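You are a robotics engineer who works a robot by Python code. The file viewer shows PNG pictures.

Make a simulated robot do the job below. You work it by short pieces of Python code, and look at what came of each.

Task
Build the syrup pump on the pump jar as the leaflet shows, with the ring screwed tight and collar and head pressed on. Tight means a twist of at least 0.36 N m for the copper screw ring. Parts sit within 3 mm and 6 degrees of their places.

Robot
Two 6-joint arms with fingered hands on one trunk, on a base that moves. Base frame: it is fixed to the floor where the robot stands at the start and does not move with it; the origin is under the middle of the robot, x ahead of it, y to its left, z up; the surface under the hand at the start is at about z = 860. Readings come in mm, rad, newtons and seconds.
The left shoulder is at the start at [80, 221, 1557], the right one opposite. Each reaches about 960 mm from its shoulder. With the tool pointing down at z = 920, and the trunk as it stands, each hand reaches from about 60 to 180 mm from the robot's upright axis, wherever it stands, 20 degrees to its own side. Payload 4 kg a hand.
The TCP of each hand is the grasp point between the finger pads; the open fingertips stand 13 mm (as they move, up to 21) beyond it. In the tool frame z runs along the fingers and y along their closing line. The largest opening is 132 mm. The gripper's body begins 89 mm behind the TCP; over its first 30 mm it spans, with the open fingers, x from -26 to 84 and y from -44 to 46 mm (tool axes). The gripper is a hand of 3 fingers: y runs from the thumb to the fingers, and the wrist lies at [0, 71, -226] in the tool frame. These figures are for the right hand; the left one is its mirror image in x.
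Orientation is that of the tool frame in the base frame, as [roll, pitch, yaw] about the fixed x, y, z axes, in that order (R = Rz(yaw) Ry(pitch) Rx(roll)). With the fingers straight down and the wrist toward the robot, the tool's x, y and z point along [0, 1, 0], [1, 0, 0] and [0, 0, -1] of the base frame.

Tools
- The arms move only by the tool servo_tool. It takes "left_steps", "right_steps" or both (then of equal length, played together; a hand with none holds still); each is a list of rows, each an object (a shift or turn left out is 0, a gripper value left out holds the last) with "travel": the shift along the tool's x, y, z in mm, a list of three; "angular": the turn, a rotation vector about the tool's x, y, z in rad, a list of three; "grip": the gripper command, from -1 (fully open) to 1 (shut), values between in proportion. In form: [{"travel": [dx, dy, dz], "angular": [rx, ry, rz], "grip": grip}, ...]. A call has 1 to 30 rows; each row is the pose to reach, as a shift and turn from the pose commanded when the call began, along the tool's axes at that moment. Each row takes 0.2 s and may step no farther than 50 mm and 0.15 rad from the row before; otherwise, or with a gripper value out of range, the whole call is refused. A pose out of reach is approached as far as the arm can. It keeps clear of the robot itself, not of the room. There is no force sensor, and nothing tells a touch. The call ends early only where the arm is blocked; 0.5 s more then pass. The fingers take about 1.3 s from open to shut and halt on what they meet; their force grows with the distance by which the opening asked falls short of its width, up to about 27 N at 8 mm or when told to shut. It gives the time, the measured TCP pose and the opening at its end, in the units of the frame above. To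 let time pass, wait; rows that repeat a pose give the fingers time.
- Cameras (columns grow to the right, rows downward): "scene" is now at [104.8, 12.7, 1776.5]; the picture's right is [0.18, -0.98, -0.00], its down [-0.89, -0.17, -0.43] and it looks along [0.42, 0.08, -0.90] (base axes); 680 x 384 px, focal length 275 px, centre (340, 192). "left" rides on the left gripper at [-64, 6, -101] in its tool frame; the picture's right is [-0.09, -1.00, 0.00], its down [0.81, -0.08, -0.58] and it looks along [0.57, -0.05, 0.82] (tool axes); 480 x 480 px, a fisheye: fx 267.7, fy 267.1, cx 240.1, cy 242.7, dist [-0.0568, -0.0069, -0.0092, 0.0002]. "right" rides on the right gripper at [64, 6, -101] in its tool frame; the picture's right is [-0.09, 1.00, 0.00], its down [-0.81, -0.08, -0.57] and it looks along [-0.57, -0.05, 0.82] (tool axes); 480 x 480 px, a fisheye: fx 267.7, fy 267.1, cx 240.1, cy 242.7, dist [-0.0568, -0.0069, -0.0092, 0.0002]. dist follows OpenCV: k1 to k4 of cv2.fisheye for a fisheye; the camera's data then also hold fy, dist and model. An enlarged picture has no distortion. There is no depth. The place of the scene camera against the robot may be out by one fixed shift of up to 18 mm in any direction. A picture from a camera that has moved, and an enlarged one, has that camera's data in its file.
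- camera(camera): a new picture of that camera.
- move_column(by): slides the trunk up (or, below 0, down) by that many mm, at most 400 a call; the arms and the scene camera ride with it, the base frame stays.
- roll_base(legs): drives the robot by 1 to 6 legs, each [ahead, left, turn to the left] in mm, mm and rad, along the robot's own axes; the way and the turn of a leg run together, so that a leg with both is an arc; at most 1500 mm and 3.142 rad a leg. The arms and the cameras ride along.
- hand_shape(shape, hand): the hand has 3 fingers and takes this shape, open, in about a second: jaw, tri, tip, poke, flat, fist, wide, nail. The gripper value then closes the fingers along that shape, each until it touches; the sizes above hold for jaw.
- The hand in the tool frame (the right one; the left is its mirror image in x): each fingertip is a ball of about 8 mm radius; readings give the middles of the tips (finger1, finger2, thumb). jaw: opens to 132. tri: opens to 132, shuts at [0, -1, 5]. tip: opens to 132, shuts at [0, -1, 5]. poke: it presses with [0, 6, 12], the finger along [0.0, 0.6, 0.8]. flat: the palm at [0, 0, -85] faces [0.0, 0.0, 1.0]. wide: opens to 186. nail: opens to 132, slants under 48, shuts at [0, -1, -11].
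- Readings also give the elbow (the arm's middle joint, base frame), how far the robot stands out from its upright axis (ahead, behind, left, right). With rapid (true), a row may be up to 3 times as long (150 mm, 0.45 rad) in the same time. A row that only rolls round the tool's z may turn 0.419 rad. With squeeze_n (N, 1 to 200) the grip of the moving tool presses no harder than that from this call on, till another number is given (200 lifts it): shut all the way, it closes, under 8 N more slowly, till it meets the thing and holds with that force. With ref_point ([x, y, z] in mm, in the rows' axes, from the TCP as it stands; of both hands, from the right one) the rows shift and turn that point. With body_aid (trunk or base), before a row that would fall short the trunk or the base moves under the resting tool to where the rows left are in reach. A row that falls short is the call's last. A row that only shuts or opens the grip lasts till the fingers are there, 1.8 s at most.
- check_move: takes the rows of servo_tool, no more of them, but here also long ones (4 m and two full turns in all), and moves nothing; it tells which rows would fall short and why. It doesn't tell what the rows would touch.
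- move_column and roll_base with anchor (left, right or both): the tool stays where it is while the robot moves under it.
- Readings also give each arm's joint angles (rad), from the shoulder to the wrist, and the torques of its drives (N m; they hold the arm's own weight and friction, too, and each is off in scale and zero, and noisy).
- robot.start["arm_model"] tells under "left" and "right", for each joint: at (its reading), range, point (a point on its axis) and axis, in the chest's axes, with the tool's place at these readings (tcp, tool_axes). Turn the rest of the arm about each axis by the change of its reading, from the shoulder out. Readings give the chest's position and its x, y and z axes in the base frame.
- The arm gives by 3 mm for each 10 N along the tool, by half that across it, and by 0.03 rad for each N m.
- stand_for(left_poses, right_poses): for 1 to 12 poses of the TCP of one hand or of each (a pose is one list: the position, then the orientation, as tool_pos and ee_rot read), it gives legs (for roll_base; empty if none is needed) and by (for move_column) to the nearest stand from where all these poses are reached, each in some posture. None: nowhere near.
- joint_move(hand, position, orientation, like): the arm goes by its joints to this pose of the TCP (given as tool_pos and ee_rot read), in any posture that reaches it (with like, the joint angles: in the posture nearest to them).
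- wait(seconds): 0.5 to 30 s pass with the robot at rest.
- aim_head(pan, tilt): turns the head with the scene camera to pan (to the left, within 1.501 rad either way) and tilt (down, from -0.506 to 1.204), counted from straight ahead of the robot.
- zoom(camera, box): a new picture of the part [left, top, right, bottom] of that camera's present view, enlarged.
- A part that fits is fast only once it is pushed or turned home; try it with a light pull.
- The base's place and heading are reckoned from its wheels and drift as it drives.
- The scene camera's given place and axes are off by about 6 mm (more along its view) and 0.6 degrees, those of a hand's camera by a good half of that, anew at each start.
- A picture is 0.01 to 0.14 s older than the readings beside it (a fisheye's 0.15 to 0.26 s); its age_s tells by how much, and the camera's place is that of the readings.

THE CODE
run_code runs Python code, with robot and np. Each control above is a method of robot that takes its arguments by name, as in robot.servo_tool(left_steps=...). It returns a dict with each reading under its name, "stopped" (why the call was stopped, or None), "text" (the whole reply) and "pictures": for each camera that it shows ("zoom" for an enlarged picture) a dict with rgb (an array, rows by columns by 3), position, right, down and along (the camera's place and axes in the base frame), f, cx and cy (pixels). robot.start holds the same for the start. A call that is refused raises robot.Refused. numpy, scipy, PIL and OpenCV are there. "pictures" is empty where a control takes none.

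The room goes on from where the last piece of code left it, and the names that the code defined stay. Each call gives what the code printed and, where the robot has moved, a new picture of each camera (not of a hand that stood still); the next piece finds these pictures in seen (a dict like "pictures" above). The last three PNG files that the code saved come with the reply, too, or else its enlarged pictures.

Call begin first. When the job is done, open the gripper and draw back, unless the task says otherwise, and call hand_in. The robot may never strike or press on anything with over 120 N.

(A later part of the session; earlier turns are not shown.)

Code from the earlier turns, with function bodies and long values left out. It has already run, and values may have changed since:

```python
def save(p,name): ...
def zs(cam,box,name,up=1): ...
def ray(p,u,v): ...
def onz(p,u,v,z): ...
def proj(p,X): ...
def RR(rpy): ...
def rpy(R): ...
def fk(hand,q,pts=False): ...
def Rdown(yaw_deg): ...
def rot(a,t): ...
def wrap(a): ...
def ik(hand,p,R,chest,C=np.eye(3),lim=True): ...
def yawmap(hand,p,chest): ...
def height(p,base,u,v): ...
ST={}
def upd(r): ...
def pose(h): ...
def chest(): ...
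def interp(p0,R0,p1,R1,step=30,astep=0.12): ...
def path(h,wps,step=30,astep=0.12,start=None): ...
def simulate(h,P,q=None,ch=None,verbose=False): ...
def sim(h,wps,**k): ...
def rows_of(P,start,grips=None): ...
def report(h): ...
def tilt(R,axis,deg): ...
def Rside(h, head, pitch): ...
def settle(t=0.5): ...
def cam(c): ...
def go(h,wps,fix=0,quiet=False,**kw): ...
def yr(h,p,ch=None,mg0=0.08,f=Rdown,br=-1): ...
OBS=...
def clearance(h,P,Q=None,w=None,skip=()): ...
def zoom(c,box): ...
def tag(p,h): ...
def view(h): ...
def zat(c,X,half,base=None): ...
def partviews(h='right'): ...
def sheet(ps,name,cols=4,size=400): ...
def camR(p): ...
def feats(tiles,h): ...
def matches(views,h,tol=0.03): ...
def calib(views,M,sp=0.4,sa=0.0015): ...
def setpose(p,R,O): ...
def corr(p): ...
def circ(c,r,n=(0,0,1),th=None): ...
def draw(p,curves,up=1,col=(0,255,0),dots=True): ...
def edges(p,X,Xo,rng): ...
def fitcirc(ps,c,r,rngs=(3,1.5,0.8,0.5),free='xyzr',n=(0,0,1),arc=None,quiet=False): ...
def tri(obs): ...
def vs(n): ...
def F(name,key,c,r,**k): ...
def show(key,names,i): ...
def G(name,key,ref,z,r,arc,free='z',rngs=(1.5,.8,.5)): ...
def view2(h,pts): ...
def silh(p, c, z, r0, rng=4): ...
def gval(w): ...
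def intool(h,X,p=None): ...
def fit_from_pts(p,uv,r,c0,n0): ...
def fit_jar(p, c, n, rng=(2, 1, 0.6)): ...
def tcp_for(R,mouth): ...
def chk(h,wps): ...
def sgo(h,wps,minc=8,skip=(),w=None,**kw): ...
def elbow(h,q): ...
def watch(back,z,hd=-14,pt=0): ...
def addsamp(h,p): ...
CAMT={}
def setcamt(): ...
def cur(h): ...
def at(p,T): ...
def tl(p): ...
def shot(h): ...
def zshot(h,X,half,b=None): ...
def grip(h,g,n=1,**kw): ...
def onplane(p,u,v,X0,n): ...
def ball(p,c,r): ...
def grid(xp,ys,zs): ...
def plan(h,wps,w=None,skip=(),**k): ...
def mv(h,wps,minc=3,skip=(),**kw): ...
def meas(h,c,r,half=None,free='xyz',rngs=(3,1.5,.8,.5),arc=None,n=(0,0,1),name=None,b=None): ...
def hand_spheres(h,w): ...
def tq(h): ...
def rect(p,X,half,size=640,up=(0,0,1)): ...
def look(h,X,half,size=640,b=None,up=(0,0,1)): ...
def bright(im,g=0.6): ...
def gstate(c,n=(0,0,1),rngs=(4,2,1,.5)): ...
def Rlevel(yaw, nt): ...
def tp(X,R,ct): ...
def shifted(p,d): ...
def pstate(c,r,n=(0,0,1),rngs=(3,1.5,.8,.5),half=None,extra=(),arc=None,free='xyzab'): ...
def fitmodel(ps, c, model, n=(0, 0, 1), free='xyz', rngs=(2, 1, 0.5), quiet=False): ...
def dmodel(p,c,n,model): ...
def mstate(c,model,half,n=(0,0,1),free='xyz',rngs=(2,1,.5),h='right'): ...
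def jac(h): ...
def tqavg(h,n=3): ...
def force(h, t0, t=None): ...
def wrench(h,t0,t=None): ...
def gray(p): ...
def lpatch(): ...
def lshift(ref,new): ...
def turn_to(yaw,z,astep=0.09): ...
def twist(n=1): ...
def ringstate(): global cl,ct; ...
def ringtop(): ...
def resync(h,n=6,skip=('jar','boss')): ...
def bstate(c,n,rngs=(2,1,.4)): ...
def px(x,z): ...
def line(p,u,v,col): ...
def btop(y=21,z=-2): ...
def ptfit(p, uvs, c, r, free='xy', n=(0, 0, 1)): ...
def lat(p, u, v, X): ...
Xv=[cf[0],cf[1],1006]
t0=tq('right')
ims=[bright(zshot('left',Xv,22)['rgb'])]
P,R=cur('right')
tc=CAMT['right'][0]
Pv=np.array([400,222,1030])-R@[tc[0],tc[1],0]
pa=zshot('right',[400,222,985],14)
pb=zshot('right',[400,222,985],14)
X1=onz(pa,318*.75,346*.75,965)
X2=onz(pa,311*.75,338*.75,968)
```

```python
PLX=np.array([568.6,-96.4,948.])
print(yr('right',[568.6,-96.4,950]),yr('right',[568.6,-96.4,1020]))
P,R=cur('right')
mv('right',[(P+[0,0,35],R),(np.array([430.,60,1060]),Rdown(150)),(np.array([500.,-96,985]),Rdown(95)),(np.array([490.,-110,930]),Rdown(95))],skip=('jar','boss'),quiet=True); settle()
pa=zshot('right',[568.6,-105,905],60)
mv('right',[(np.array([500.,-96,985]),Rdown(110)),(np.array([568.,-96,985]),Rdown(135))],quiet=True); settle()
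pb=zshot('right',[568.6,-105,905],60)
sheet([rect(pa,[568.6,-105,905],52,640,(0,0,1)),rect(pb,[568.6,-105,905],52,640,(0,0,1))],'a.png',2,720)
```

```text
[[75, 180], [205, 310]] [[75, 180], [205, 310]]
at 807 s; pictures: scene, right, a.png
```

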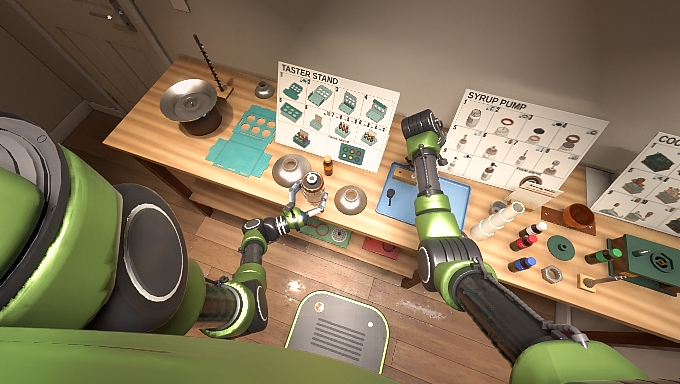

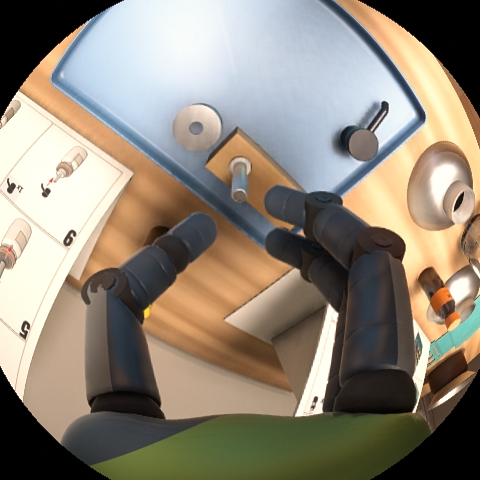

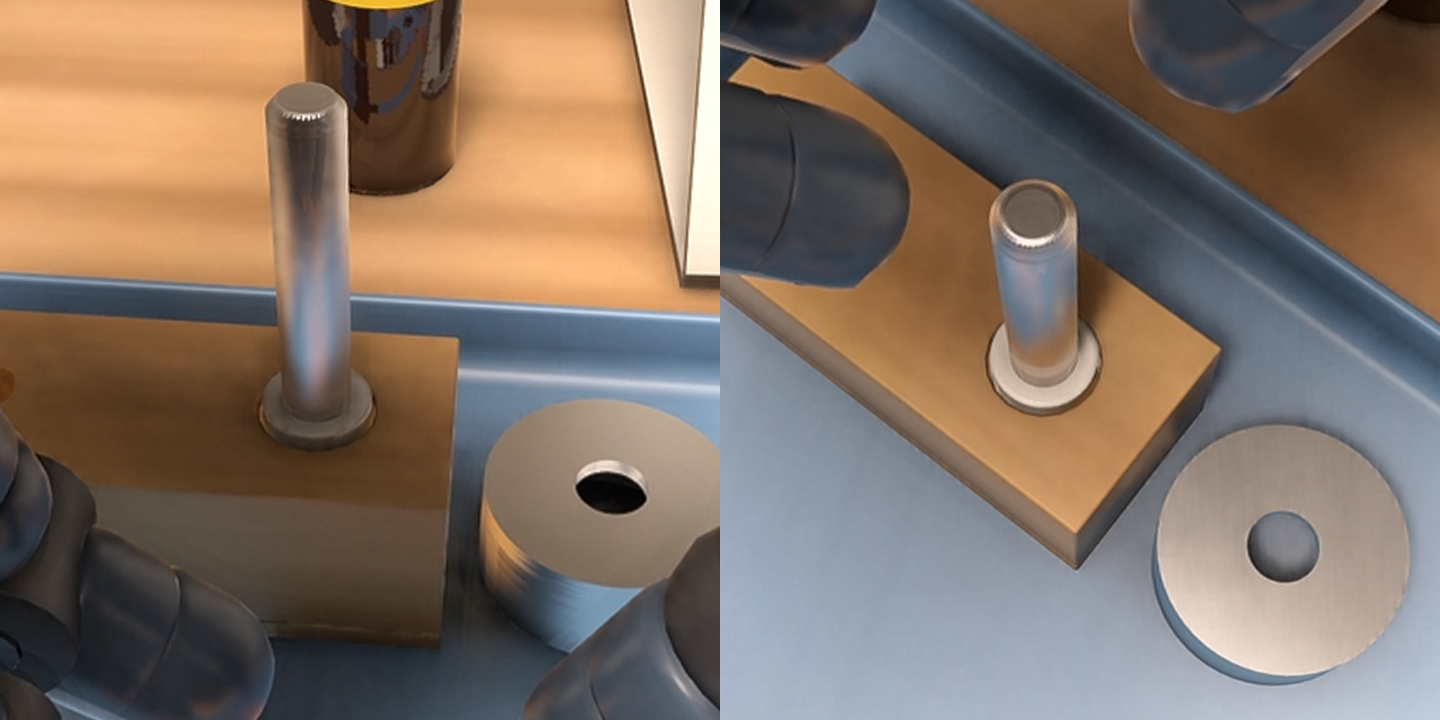

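```python
pa2=pa; pb2=zshot('right',[568.6,-96.4,925],28)
ra=rect(pa,[568.6,-105,905],52,640,(0,0,1)); rb=rect(pb,[568.6,-105,905],52,640,(0,0,1)); k=640/720
T1=tri([(ra,307*k,99*k),(rb,(1032-720)*k,211*k)]); print(T1)
T2=tri([(ra,317*k,402*k),(rb,(1044-720)*k,359*k)]); print(T2)
```

```text
[568.49 -98.42 948.  ]
[567.91 -98.78 896.99]
at 807 s; pictures: 2128_zoom.png
```

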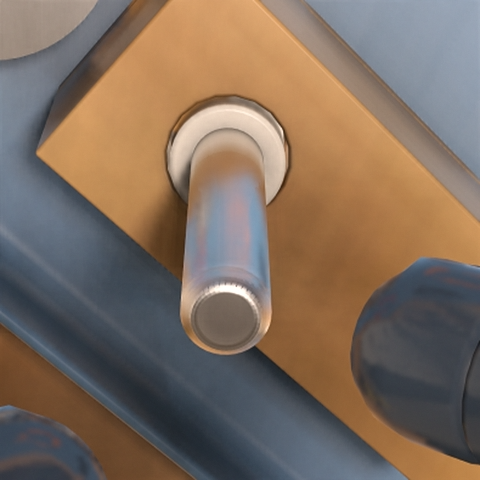

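```python
xs=fitcirc([ra,rb,pb2],T2,7.9,free='xyzr',rngs=(1,.5,.3),arc=(-100,100))
xt=fitcirc([ra,rb,pb2],T1,3.5,free='xyzr',rngs=(.6,.4,.3))
print([lat(ra,u*k,v*k,T1) for u,v in ((266,130),(348,130),(275,300),(350,300))])
sheet([draw(q,[circ(xs[:3],xs[3]),circ(xt[:3],xt[3]),circ(xs[:3],5)]) for q in (ra,pb2)],'a.png',2,640)
```

```text
circle [568.38 -98.64 896.79   8.16] tilt [0. 0.] med 0.04 135
circle [568.65 -98.47 948.12   3.66] tilt [0. 0.] med 0.04 209
[(5.21, 943.8), (-5.07, 943.5), (5.23, 916.4), (-5.19, 916.0)]
at 807 s; pictures: a.png
```

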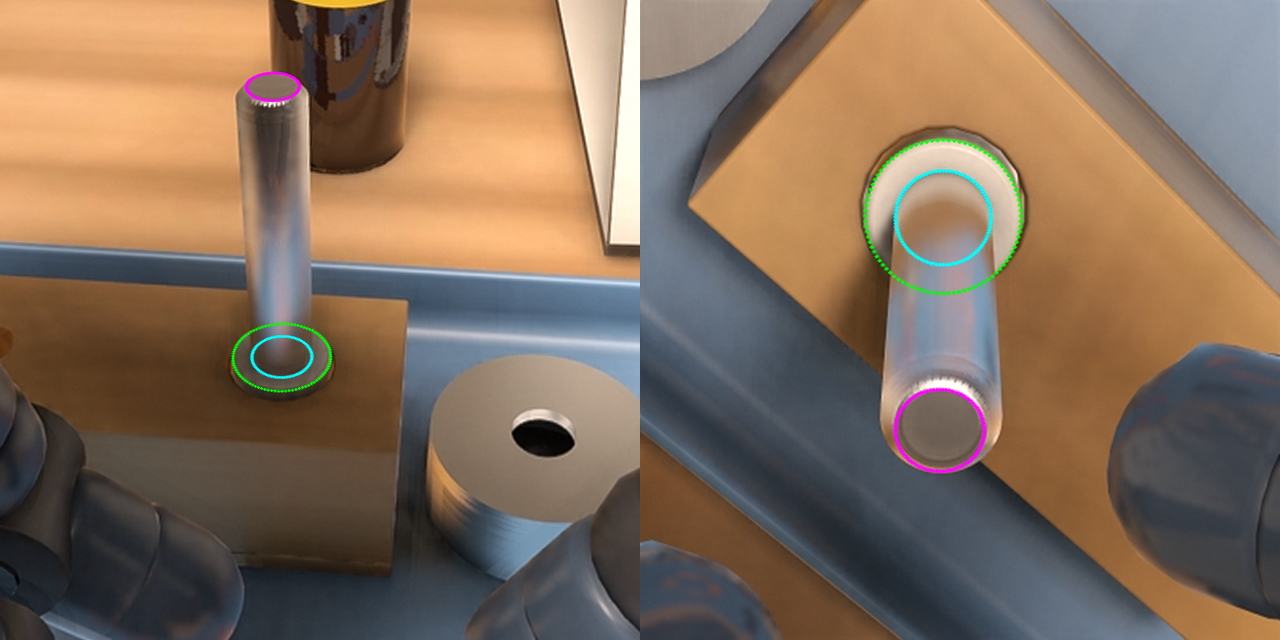

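```python
PLG=[(0,3.66,None),(-51.3,8.14,(-100,100))]
ntp=np.array([0.027,0.049,-1]); ntp/=np.linalg.norm(ntp)
Rp_=Rlevel(135,ntp); gp=np.array([5.5,0.2,4.5])
PT=xt[:3].copy()
Pg,_=tp(PT-[0,0,16.5],Rp_,gp)
grip('right',gval(24),n=1)
mv('right',[(Pg+[0,0,40],Rp_),(Pg+[0,0,6],Rp_)],skip=('plunger',),quiet=True); settle()
PT,n,im=mstate(PT,PLG,30,free='xy',rngs=(2,1,.5,.3))
Pg,_=tp(PT-[0,0,16.5],Rp_,gp)
mv('right',[(Pg,Rp_)],skip=('plunger',),quiet=True); settle()
p=zshot('right',PT-[0,0,20],30); PT,n=fitmodel([p],PT,PLG,free='xyz',rngs=(2,1,.5,.3))
print(intool('right',PT-[0,0,16.5],cur('right')))
sheet([dmodel(p,PT,n,PLG)],'a.png',1,720)
```

```text
fit [567.99 -97.72 948.12] tilt [0. 0.] med 0.05 119
  in tool [ 5.71  1.71 -5.94] [ 0.03  0.05 -1.  ] w 24.7
fit [568.03 -98.27 948.99] tilt [0. 0.] med 0.03 131
[ 5.89 -0.17  3.62]
at 812 s; pictures: scene, right, a.png
```

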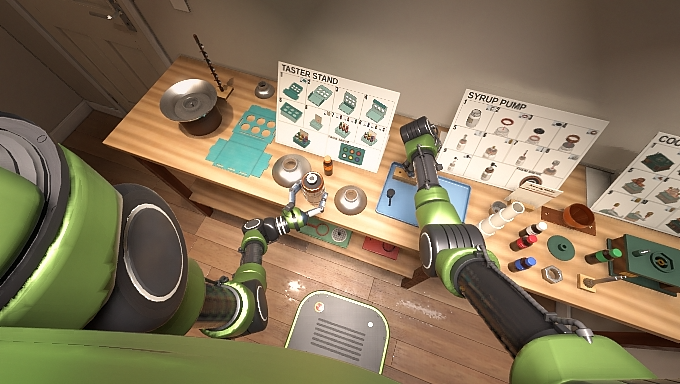

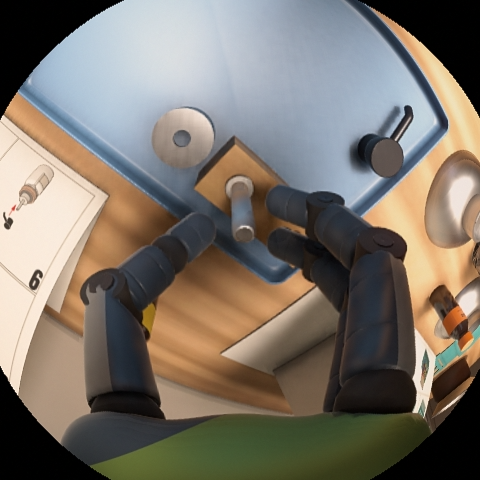

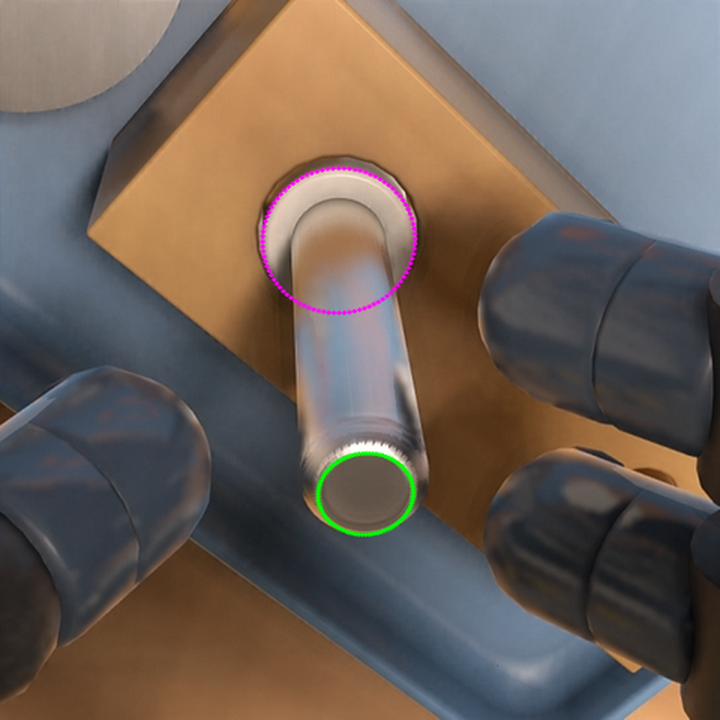

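```python
def plstate(c,n=(0,0,1),rngs=(2,1,.5,.3)):
    p=zshot('right',np.array(c)-[0,0,22],32); c,n=fitmodel([p],c,PLG,n,'xyzab',rngs); T=cur('right')
    print('  top in tool',intool('right',c,T),n@T[1],'w',ST['right_gripper_width']); return c,n,dmodel(p,c,n,PLG)
grip('right',1,n=1,squeeze_n=4); settle(); print(ST['right_fingertips'])
c,n,i0=plstate(PT)
grip('right',1,n=1,squeeze_n=8); settle(); print(ST['right_fingertips'])
c,n,i1=plstate(c,n)
P,R=cur('right'); mv('right',[(P+[0,0,8],R)],skip=('plunger',),step=4,quiet=True); settle()
c,n,i2=plstate(c+[0,0,8],n); print(ST['right_fingertips'])
sheet([i0,i1,i2],'a.png',3,600)
```

```text
[[12.4, 9.1, 6.2], [-11.9, 4.3, 3.7], [-0.5, -10.6, 4.6]]
fit [569.71 -98.53 948.71] tilt [1.18 0.21] med 0.02 128
  top in tool [  5.33  -0.75 -12.67] [ 0.01  0.04 -1.  ] w 2.0
[[12.4, 9.1, 6.2], [-11.8, 2.4, 3.2], [-0.4, -10.5, 3.7]]
fit [569.22 -98.08 949.36] tilt [0.56 0.61] med 0.03 136
  top in tool [  5.37  -0.05 -13.28] [ 0.01  0.05 -1.  ] w 2.1
fit [569.08 -98.5  958.12] tilt [0.98 0.29] med 0.03 136
  top in tool [  5.79  -0.22 -14.04] [ 0.01  0.04 -1.  ] w 2.1
[[12.4, 9.1, 6.2], [-11.8, 2.4, 3.2], [-0.4, -10.5, 3.7]]
at 817 s; pictures: scene, right, a.png
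```

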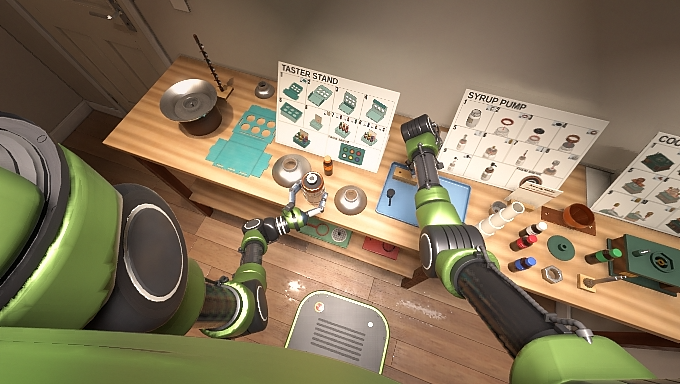

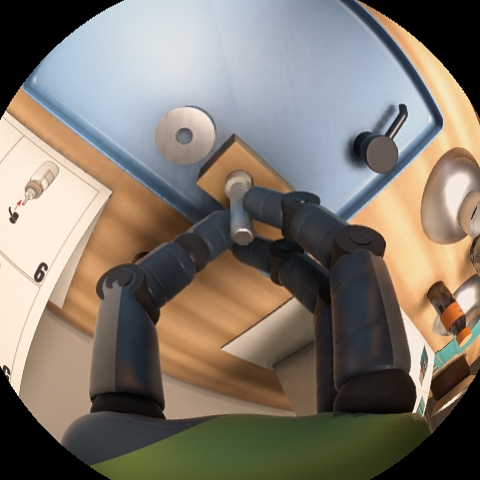

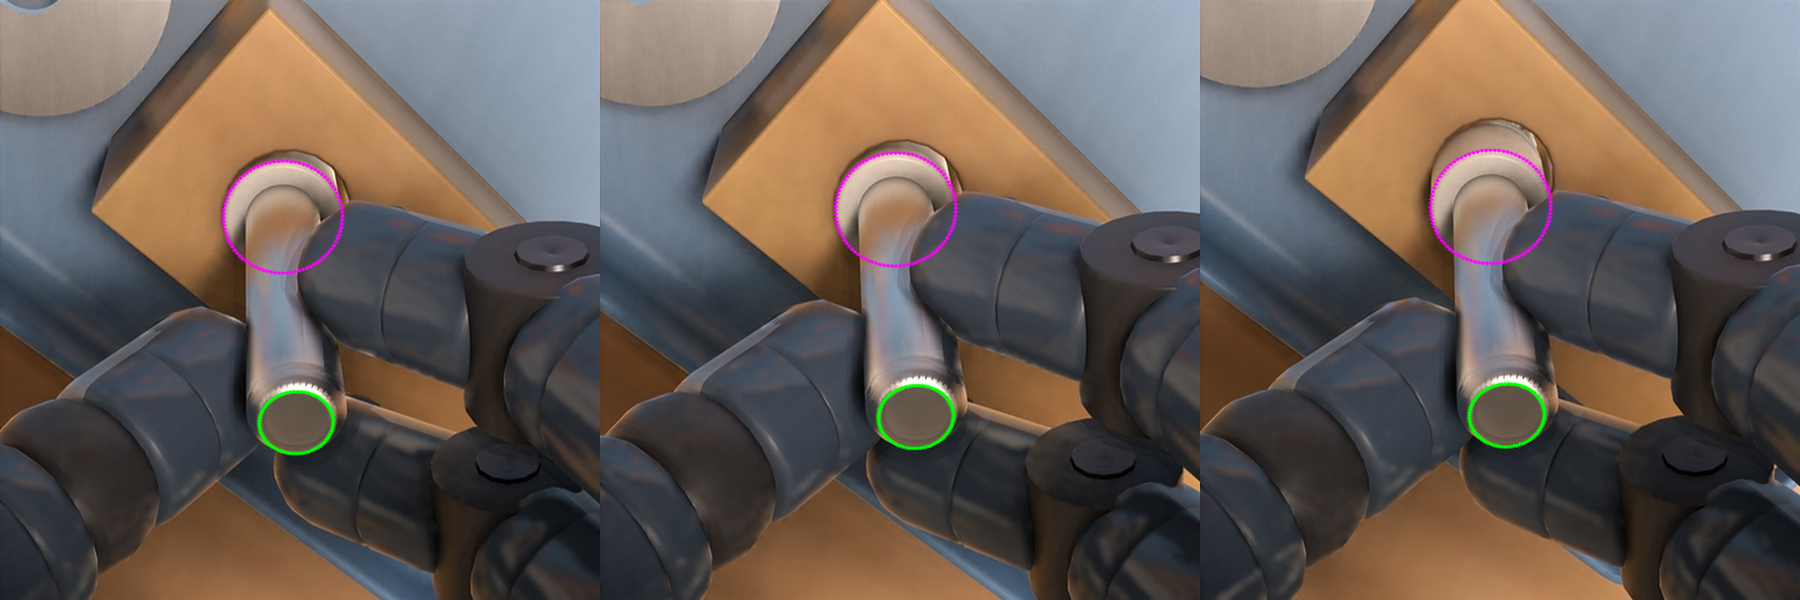

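```python
P,R=cur('right'); mv('right',[(P+[0,0,34],R)],skip=('plunger',),step=5,quiet=True); settle()
c,n,i0=plstate(c+[0,0,34],n); print(ST['right_fingertips'])
i1=look('right',c-[0,0,55],45)
settle(4)
c,n,i2=plstate(c,n)
sheet([i0,i1,i2],'a.png',3,600)
```

```text
fit [568.99 -98.18 991.21] tilt [-0.34  0.46] med 0.03 124
  top in tool [  5.6    0.03 -13.12] [ 0.03  0.06 -1.  ] w 1.2
[[12.4, 9.1, 6.2], [-11.8, 2.4, 3.2], [-0.4, -10.5, 3.7]]
fit [569.15 -98.55 991.68] tilt [0.15 0.29] med 0.04 128
  top in tool [  5.76  -0.32 -13.61] [ 0.02  0.05 -1.  ] w 1.5
at 824 s; pictures: scene, right, a.png
```

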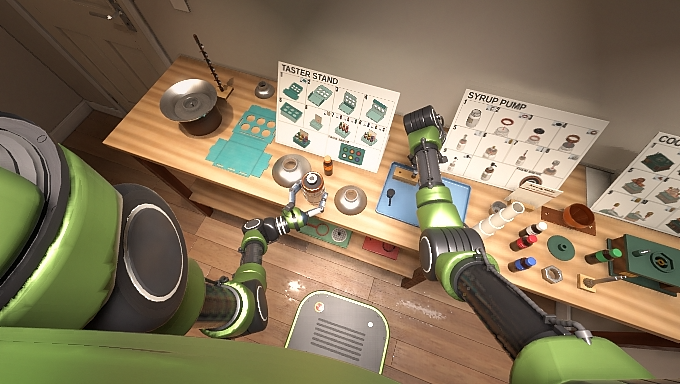

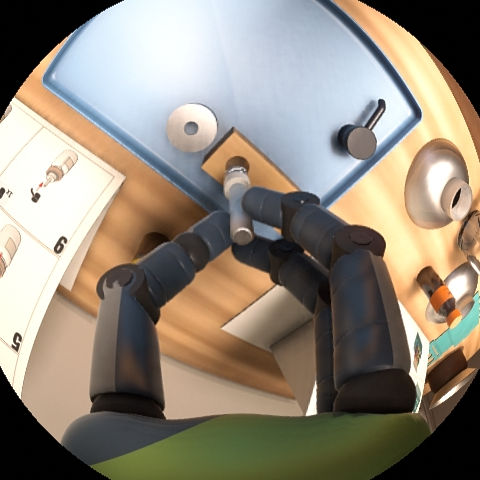

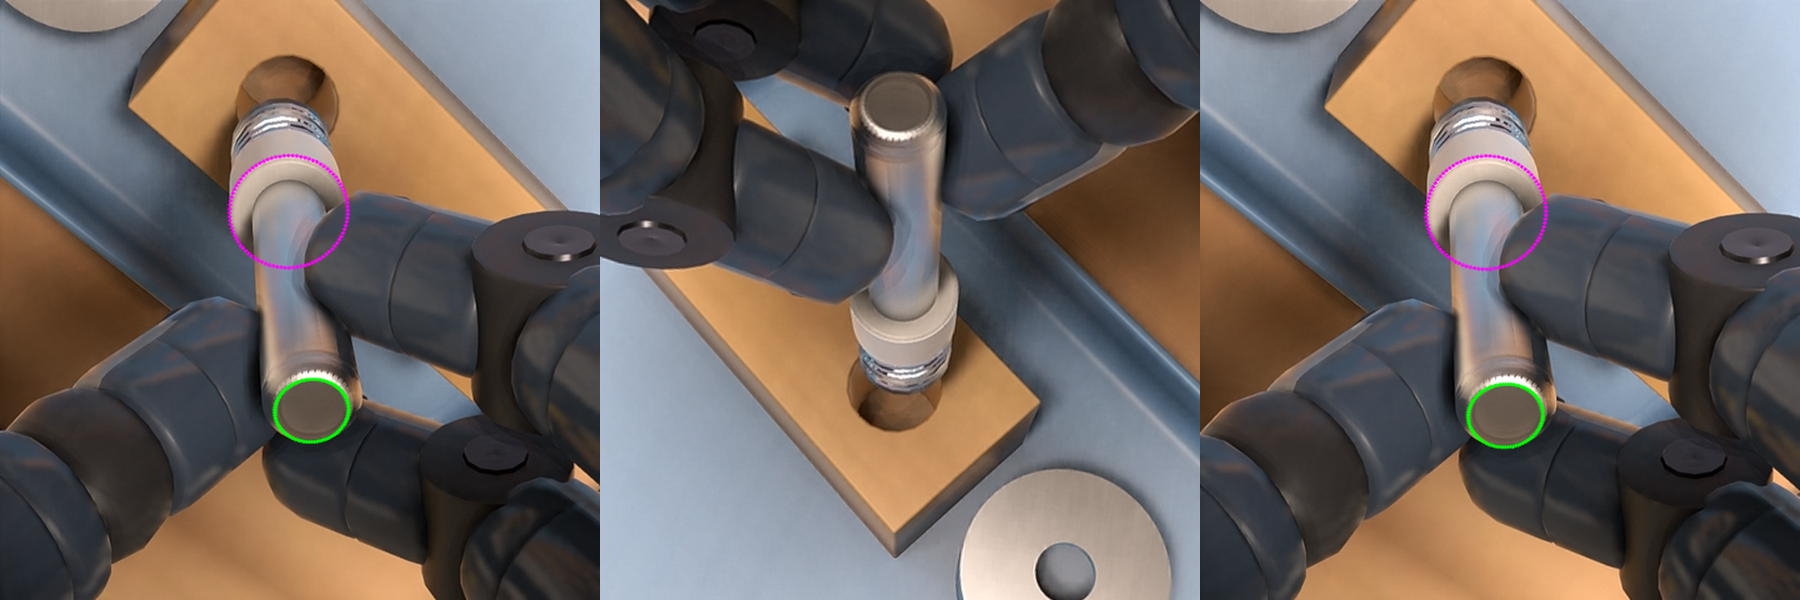

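```python
OBS.pop('plunger',None)
Rj=Rlevel(170,ntp); topt=np.array([5.7,-0.15,-13.4])
FLG=np.array([400.1,221.9,1000.5])
Ph,_=tp(FLG+[0,0,84+10],Rj,topt)
P,R=cur('right')
mv('right',[(P+[-20,0,40],R),(np.array([450.,60,1090]),Rlevel(150,ntp)),(Ph+[0,-20,15],Rj),(Ph+[0,0,10],Rj),(Ph,Rj)],skip=('jar','boss'),step=16,quiet=True); settle(1.5)
T=cur('right')
c,n,i0=plstate(T[0]+T[1]@topt)
pR=zshot('right',FLG+[0,0,8],26); pL=zshot('left',FLG+[0,0,8],22)
sheet([i0,pR['rgb'],bright(pL['rgb'])],'a.png',3,600)
```

```text
fit [ 399.88  222.55 1092.3 ] tilt [-0.8   0.11] med 0.03 126
  top in tool [  5.04   0.07 -11.2 ] [ 0.03  0.06 -1.  ] w 1.5
at 833 s; pictures: scene, right, a.png
```

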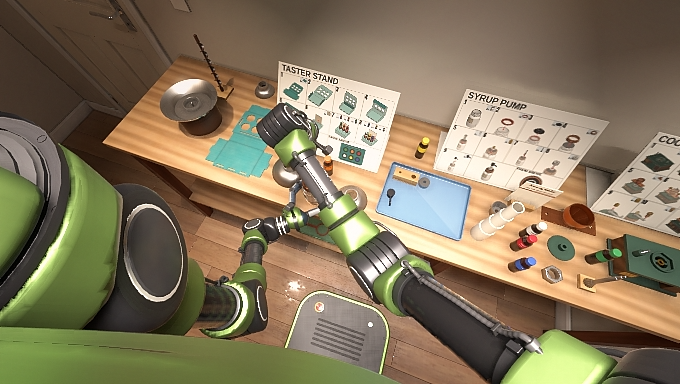

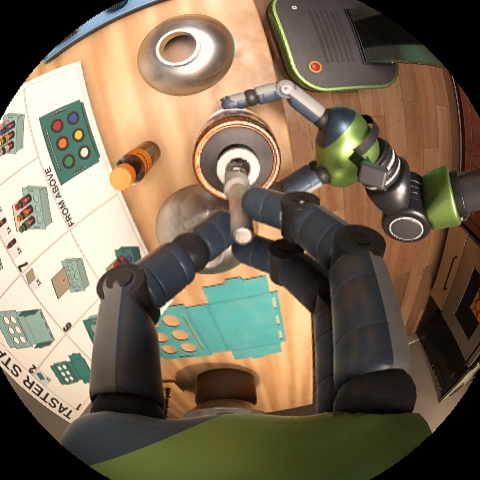

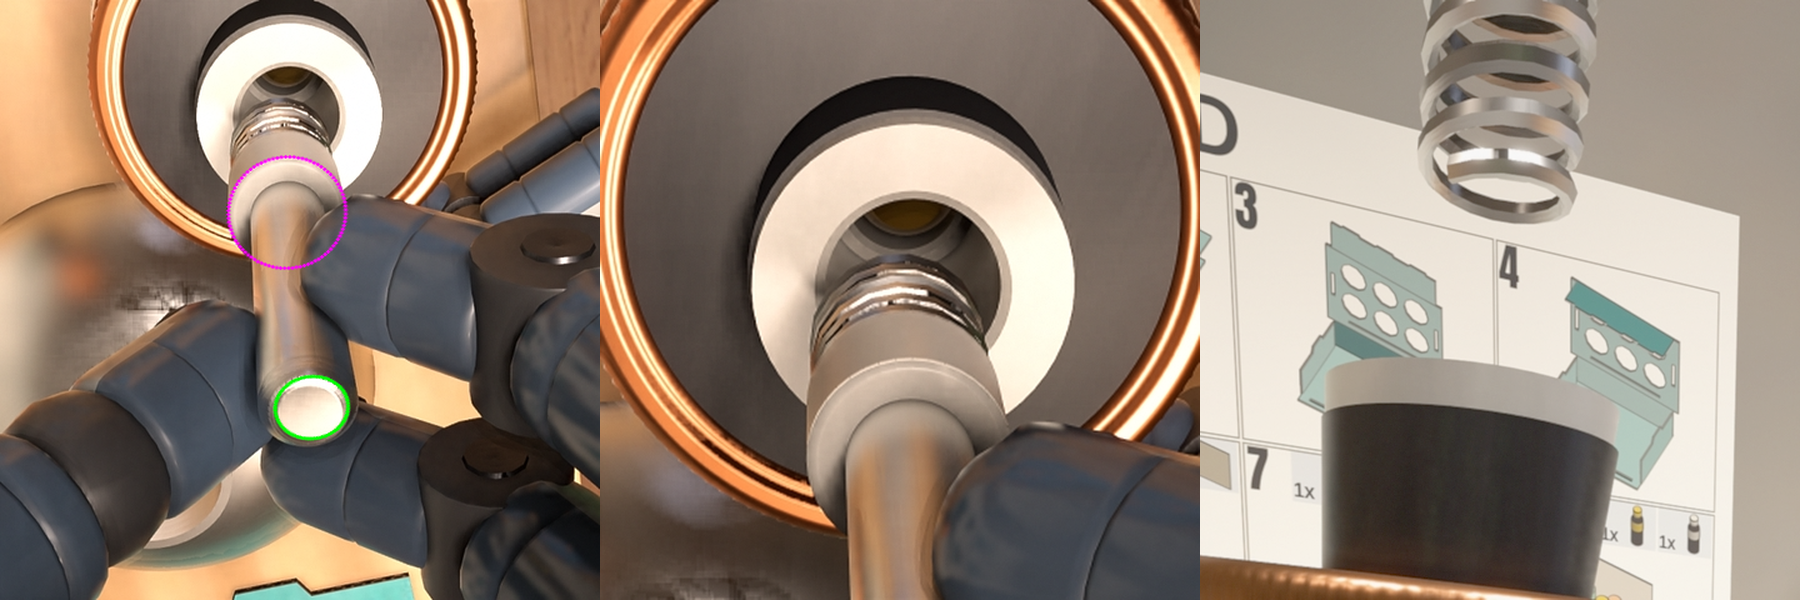

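```python
k=.8
cf=ptfit(pR,[(152*k,285*k),(315*k,124*k),(474*k,280*k),(200*k,178*k),(425*k,168*k),(315*k,191*k,0,9.6),(412*k,285*k,0,9.6)],FLG,15.67)
cf,_=fitmodel([pR],cf,[(0,15.67,(-110,110)),(0,9.6,(-80,80))],free='xyz',rngs=(.6,.4,.3))
print([lat(pL,u*k,v*k,cf) for u,v in ((125,385),(420,420),(217,160),(390,135),(222,80),(396,45),(310,203))])
print('right cam: foot-flange',c-n*77-cf,'shoulder',c-n*51.3-cf)
print([lat(pR,u*k,v*k,cf) for u,v in ((152,285),(474,280),(212,340),(386,340),(207,420),(405,420))])
```

```text
ptfit [ 398.7   222.58 1000.5 ] [-0.02  0.12 -0.16 -0.33  0.02  0.13 -0.11]
fit [398.76 222.64 999.74] tilt [0. 0.] med 0.01 117
[(15.43, 1000.6), (-15.74, 1000.7), (7.06, 1016.5), (-8.5, 1019.2), (6.96, 1021.0), (-7.95, 1024.0), (-1.9, 1014.9)]
right cam: foot-flange [ 2.2  -0.23 15.57] shoulder [ 1.84 -0.18 41.26]
[(-15.56, 1004.8), (14.91, 1013.9), (-9.73, 1015.1), (5.95, 1017.8), (-9.99, 1035.0), (6.17, 1037.6)]
at 833 s; pictures: none, as the robot has not moved
```

```python
T=cur('right'); foot=c-n*77+[0,-0.4,0]; ft=intool('right',foot,T); ntq=n@T[1]; print(ft,ntq)
Rj=Rlevel(170,ntq)
mv('right',[tp(cf+[0,0,9],Rj,ft),tp(cf+[0,0,4],Rj,ft)],skip=('jar','boss'),step=6,quiet=True); settle(1)
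T=cur('right')
c,n,i0=plstate(c+[-1,0,-11.5])
pR=zshot('right',FLG+[0,0,8],26); pL=zshot('left',FLG+[0,0,8],22)
cf,_=fitmodel([pR],cf,[(0,15.67,(-110,110))],free='xy',rngs=(1,.6,.4,.3))
print('right cam: foot-flange',c-n*77-cf,'shoulder',c-n*51.3-cf)
sheet([i0,draw(pR,[circ(cf,15.67)]),bright(pL['rgb'])],'a.png',3,600)
```

```text
[ 3.32 -4.85 65.63] [ 0.03  0.06 -1.  ]
fit [ 398.71  222.47 1081.6 ] tilt [-0.01 -0.34] med 0.04 141
  top in tool [  5.63   0.08 -12.05] [ 0.03  0.06 -1.  ] w 1.5
fit [399.22 222.28 999.74] tilt [0. 0.] med 0.07 18
right cam: foot-flange [-0.5   0.65  4.86] shoulder [-0.5   0.5  30.56]
at 835 s; pictures: scene, right, a.png
```

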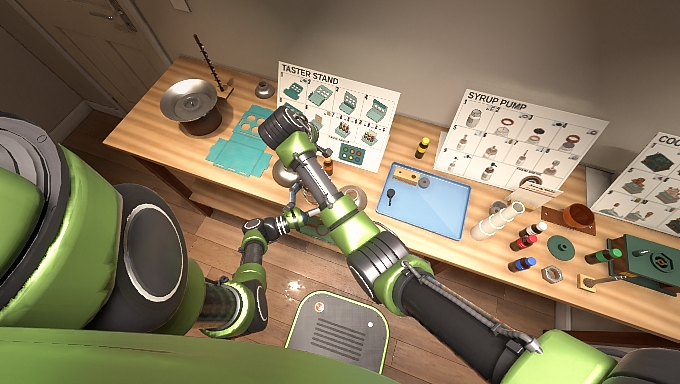

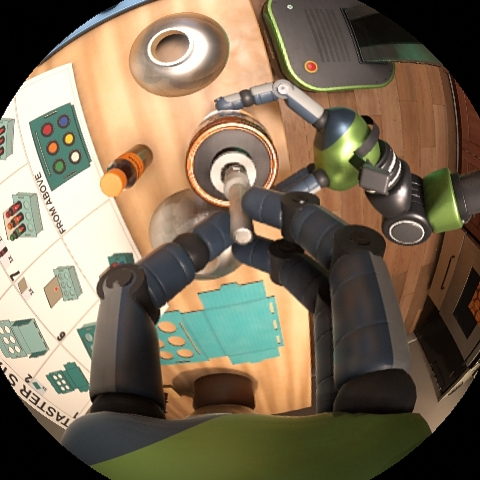

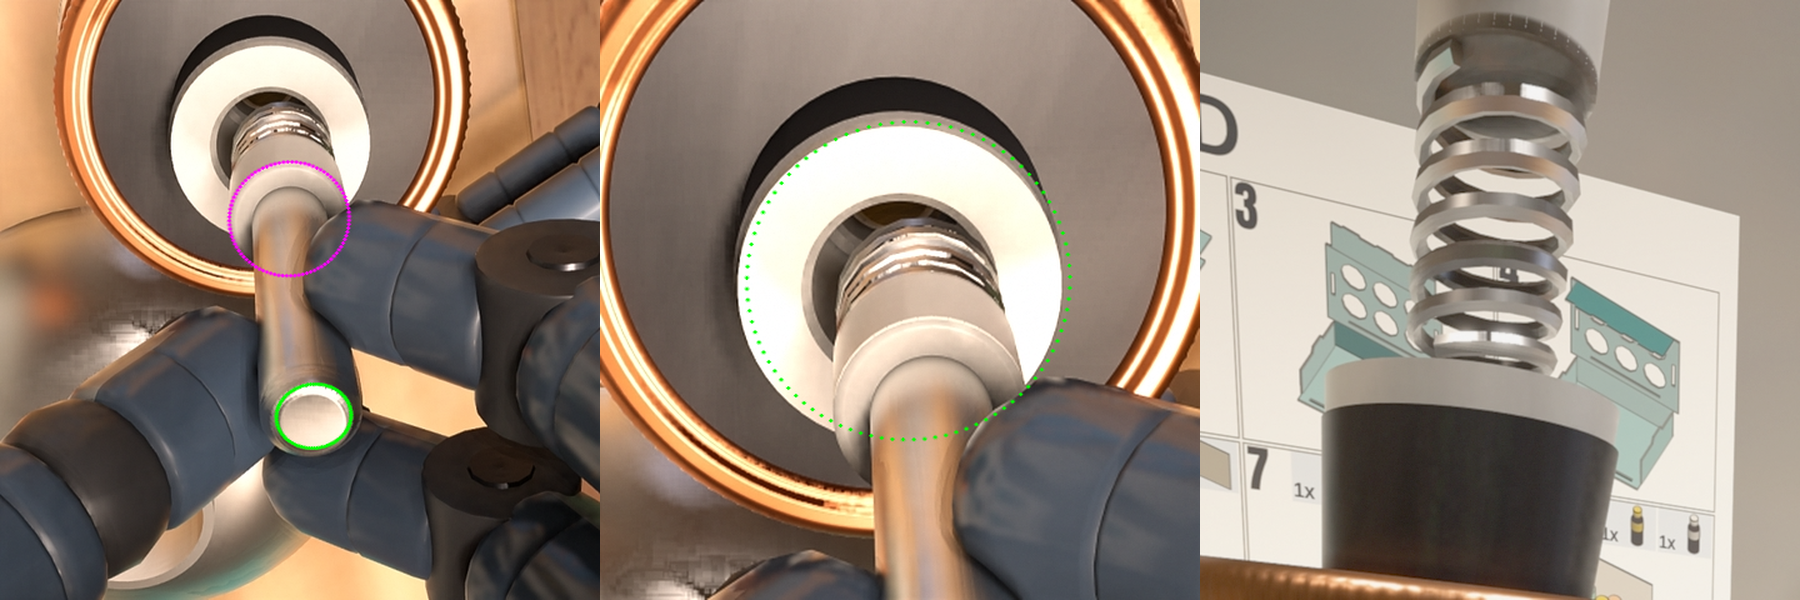

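```python
cf=ptfit(pR,[(138*k,285*k),(300*k,126*k),(462*k,280*k),(300*k,193*k,0,9.6),(201*k,290*k,0,9.6)],cf,15.67)
cf,_=fitmodel([pR],cf,[(0,15.67,(-110,110)),(0,9.6,(-80,80))],free='xy',rngs=(.5,.4,.3))
print('right cam: foot-flange',c-n*77-cf,'shoulder',c-n*51.3-cf)
print([lat(pL,u*k,v*k,cf) for u,v in ((125,385),(420,420),(207,330),(368,280),(215,30),(406,40))])
```

```text
ptfit [400.13 222.44 999.74] [ 0.03  0.03  0.07 -0.04  0.04]
fit [400.15 222.47 999.74] tilt [0. 0.] med 0.04 112
right cam: foot-flange [-1.43  0.46  4.86] shoulder [-1.44  0.31 30.56]
[(15.44, 1000.8), (-16.16, 1000.9), (7.13, 1005.9), (-8.65, 1010.7), (7.67, 1024.0), (-9.07, 1024.8)]
at 835 s; pictures: none, as the robot has not moved
```

```python
P,R=cur('right'); Pq=P+[1.1,0,0]
mv('right',[(Pq+[0,0,-1],R)],skip=('jar','boss'),quiet=True); settle()
pR=zshot('right',FLG+[0,0,8],26)
cf,_=fitmodel([pR],cf,[(0,15.67,(-110,110)),(0,9.6,(-80,80))],free='xy',rngs=(.8,.5,.3))
c,n,i0=plstate(c+[1.1,0,-1]); print('foot-flange',c-n*77-cf)
i1=draw(pR,[circ(cf,15.67)])
t0=tqavg('right',2)
for dz_ in (3,5,7,9,12,15):
    mv('right',[(Pq+[0,0,-dz_],R)],skip=('jar','boss'),quiet=True); F_=force('right',t0); print(dz_,F_)
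    if F_[2]>2.5: break
c,n,i0=plstate(c+[0,0,-dz_+1])
sheet([i1,i0,bright(zshot('left',FLG+[0,0,8],22)['rgb'])],'a.png',3,600)
```

```text
fit [399.78 222.3  999.74] tilt [0. 0.] med 0.02 109
fit [ 399.84  222.83 1080.04] tilt [-0.04 -0.12] med 0.03 130
  top in tool [  5.25   0.08 -11.49] [ 0.03  0.06 -1.  ] w 1.5
foot-flange [0.11 0.69 3.3 ]
3 [-0.24 -0.38  0.76]
5 [ 0.07 -0.29 -0.07]
7 [ 0.17  0.21 -0.33]
9 [-0.34 -0.31  0.28]
12 [-0.11 -0.21  0.3 ]
15 [-0.48 -0.41  0.34]
fit [ 399.85  223.25 1065.41] tilt [-0.12  0.08] med 0.03 125
  top in tool [  4.82   0.09 -10.87] [ 0.03  0.07 -1.  ] w 1.5
at 844 s; pictures: scene, right, a.png
```

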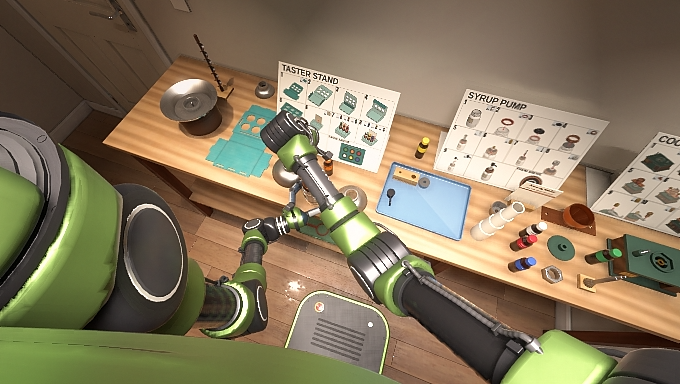

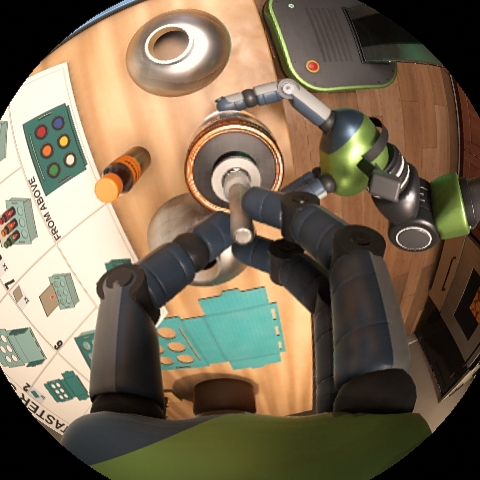

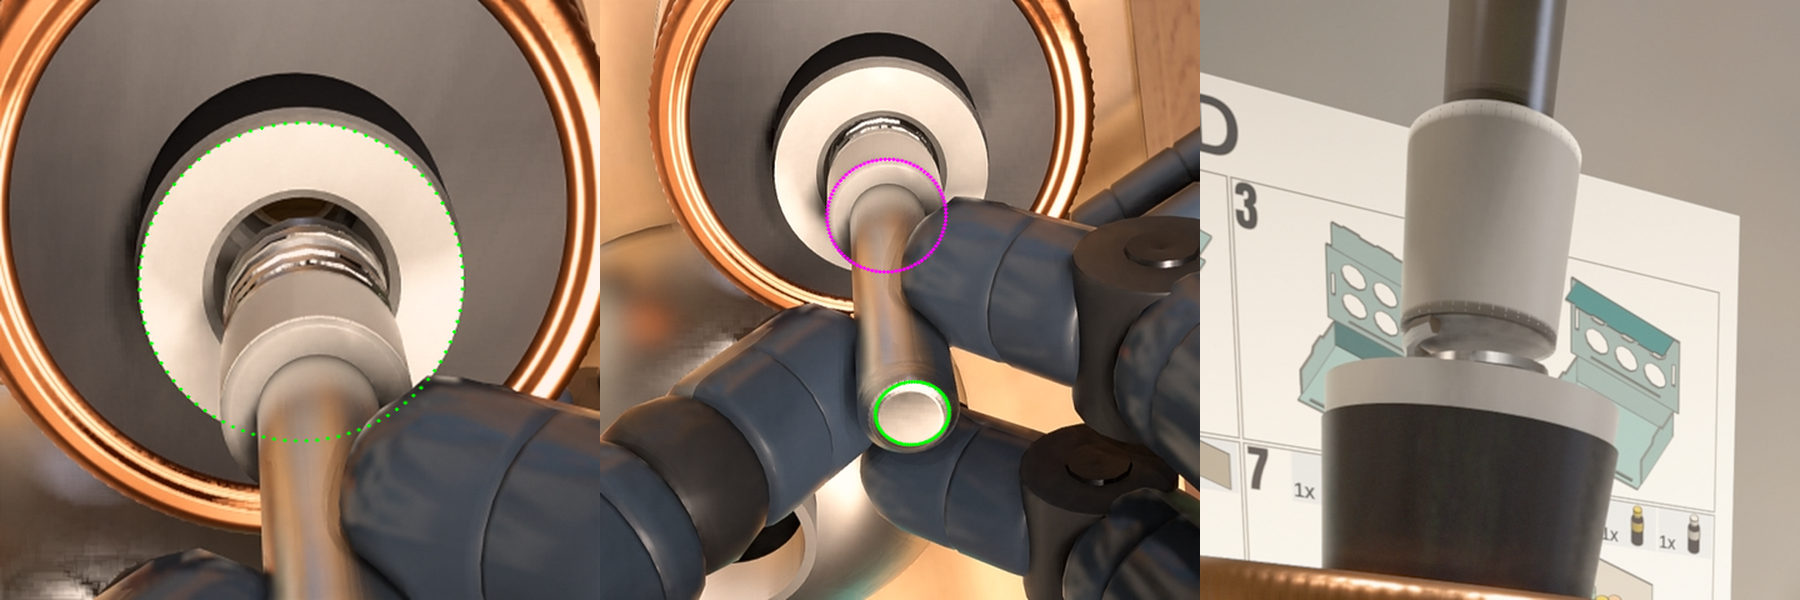

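```python
for dz_ in (17,19,21,23,25,28,31,33,35,36.5,38):
    mv('right',[(Pq+[0,0,-dz_],R)],skip=('jar','boss'),quiet=True); F_=force('right',t0); print(dz_,F_)
    if F_[2]>2.2: break
sheet([zshot('right',FLG+[0,0,20],34),bright(zshot('left',FLG+[0,0,8],22)['rgb'])],'a.png',2,640)
```

```text
17 [ 0.42 -0.08 -0.12]
19 [-0.32 -0.4   0.39]
21 [-0.57 -0.5   0.65]
23 [-0.3  -0.16  1.11]
25 [ 0.02 -0.27  0.36]
28 [-0.31 -0.33  1.03]
31 [ 0.12 -0.78 -0.03]
33 [-0.38 -0.12  0.43]
35 [-0.59 -0.18  1.11]
36.5 [-0.28 -0.6   0.96]
38 [-0.33 -0.73  3.26]
at 855 s; pictures: scene, right, a.png
```

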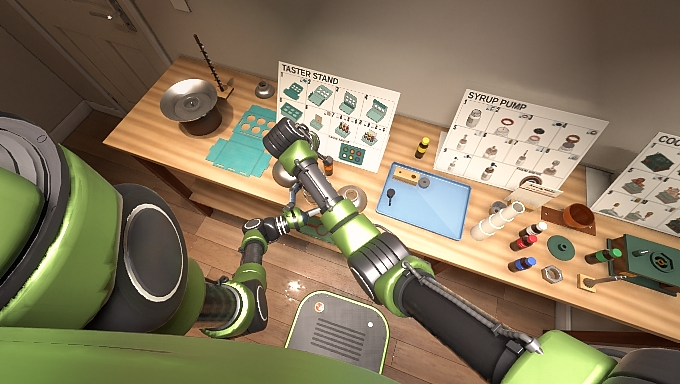

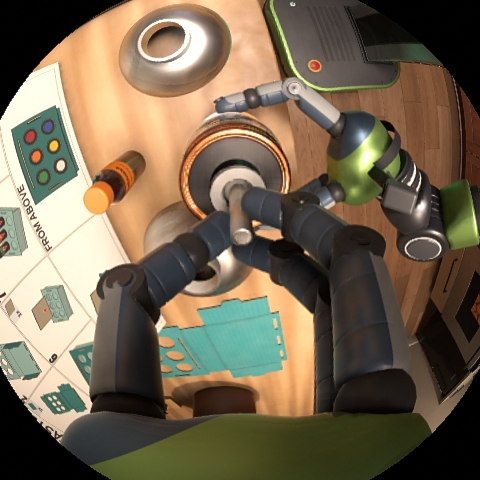

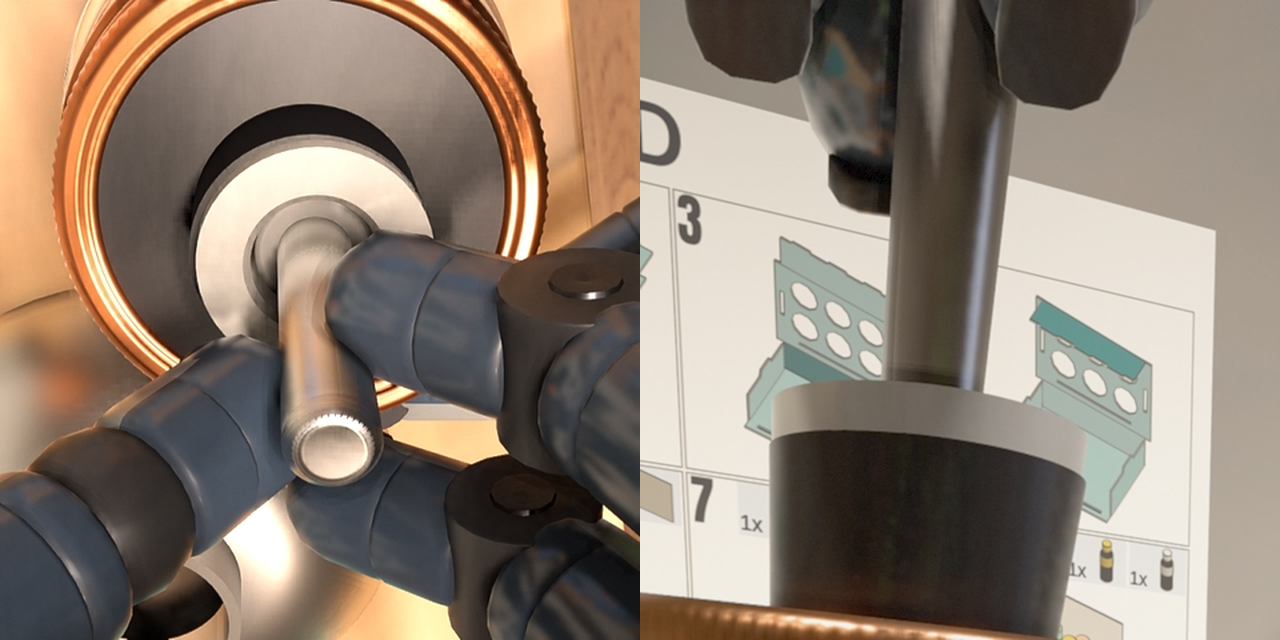

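```python
grip('right',gval(8),n=2); grip('right',gval(26),n=2); settle()
P,R=cur('right')
mv('right',[(P+[0,0,40],R)],skip=('jar','boss'),quiet=True); settle()
pa=zshot('right',FLG+[0,0,22],34)
mv('right',[(P+[0,0,40],Rdown(170)),(np.array([400.,130,1075]),Rdown(160)),(np.array([395.,120,1040]),Rdown(160))],skip=('jar','boss'),quiet=True); settle()
pb=zshot('right',FLG+[0,0,22],40)
sheet([pa,pb],'a.png',2,720)
```

```text
at 863 s; pictures: scene, right, a.png
```

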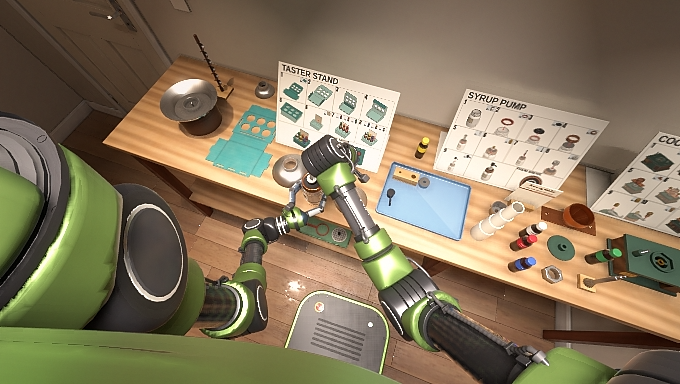

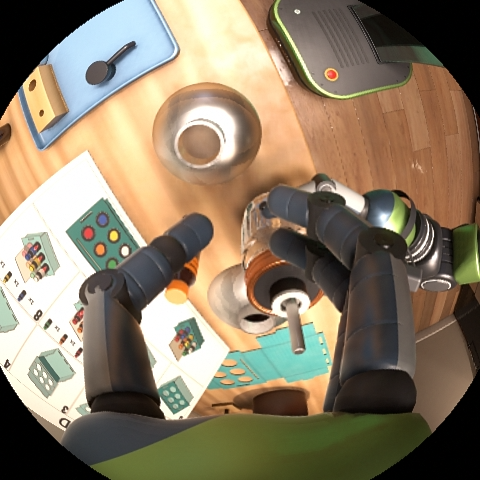

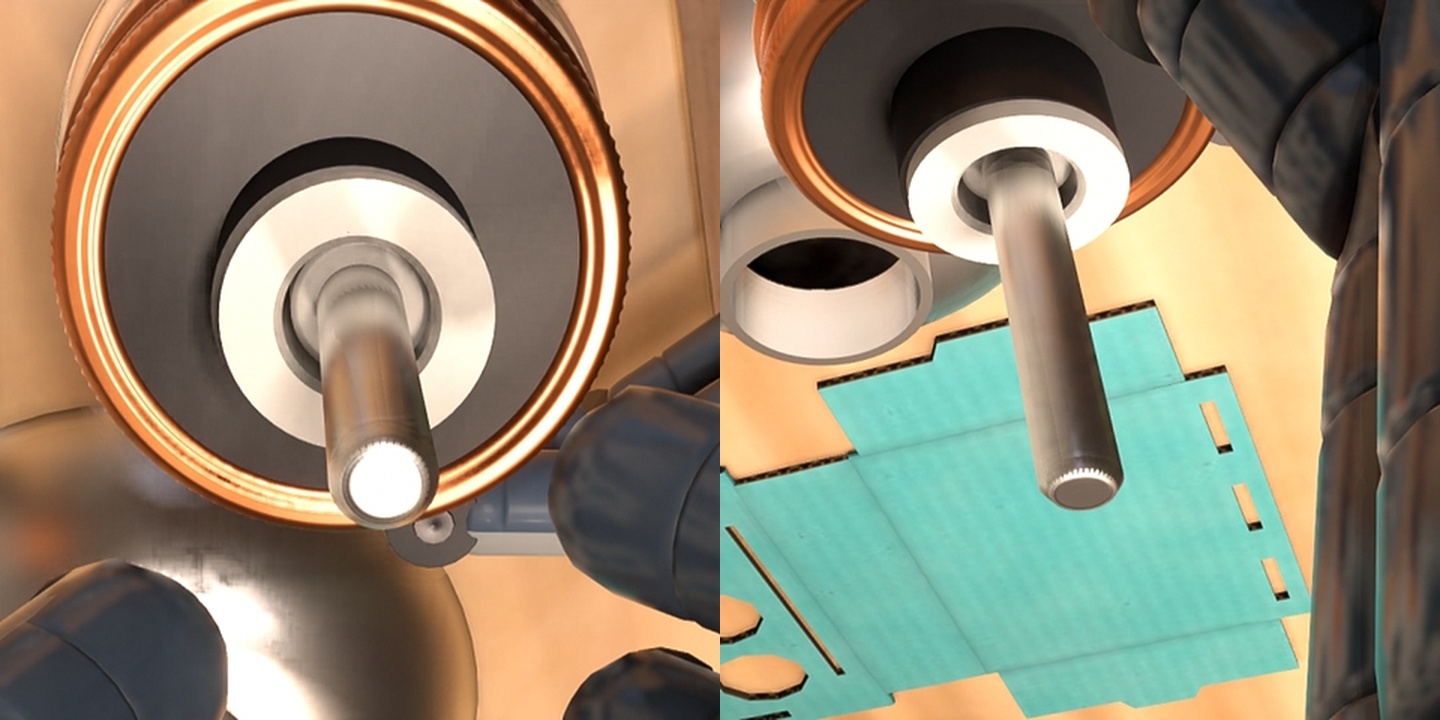

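```python
k=480/720
ST0=tri([(pa,385*k,483*k),(pb,(1082-720)*k,492*k)]); print('stem top',ST0, 'flange',tri([(pa,357*k,314*k),(pb,(1020-720)*k,190*k)]))
OBS['stem']=(400,222,7,ST0[2])
kk=640/720
print('block corners',tri([(ra,445*kk,503*kk),(rb,(1076-720)*kk,533*kk)]),tri([(ra,459*kk,338*kk),(rb,(1221-720)*kk,349*kk)]))
CO=np.array([568.6,-141.5,880.5])
P,R=cur('right')
mv('right',[(np.array([420.,60,1050]),Rdown(150)),(np.array([560.,-141.5,950]),Rdown(150)),(np.array([568.6,-141.5,925]),Rdown(175))],quiet=True); settle()
pa=zshot('right',CO+[10,5,0],50)
mv('right',[(np.array([560.,-141.5,925]),Rdown(130)),(np.array([540.,-141.5,925]),Rdown(90))],quiet=True); settle()
pb=zshot('right',CO+[10,5,0],50)
sheet([pa,pb],'a.png',2,720)
```

```text
stem top [ 399.04  221.38 1048.43] flange [ 399.21  220.65 1003.55]
block corners [ 548.83 -117.71  896.72] [ 584.71 -119.92  895.86]
at 873 s; pictures: scene, right, a.png
```

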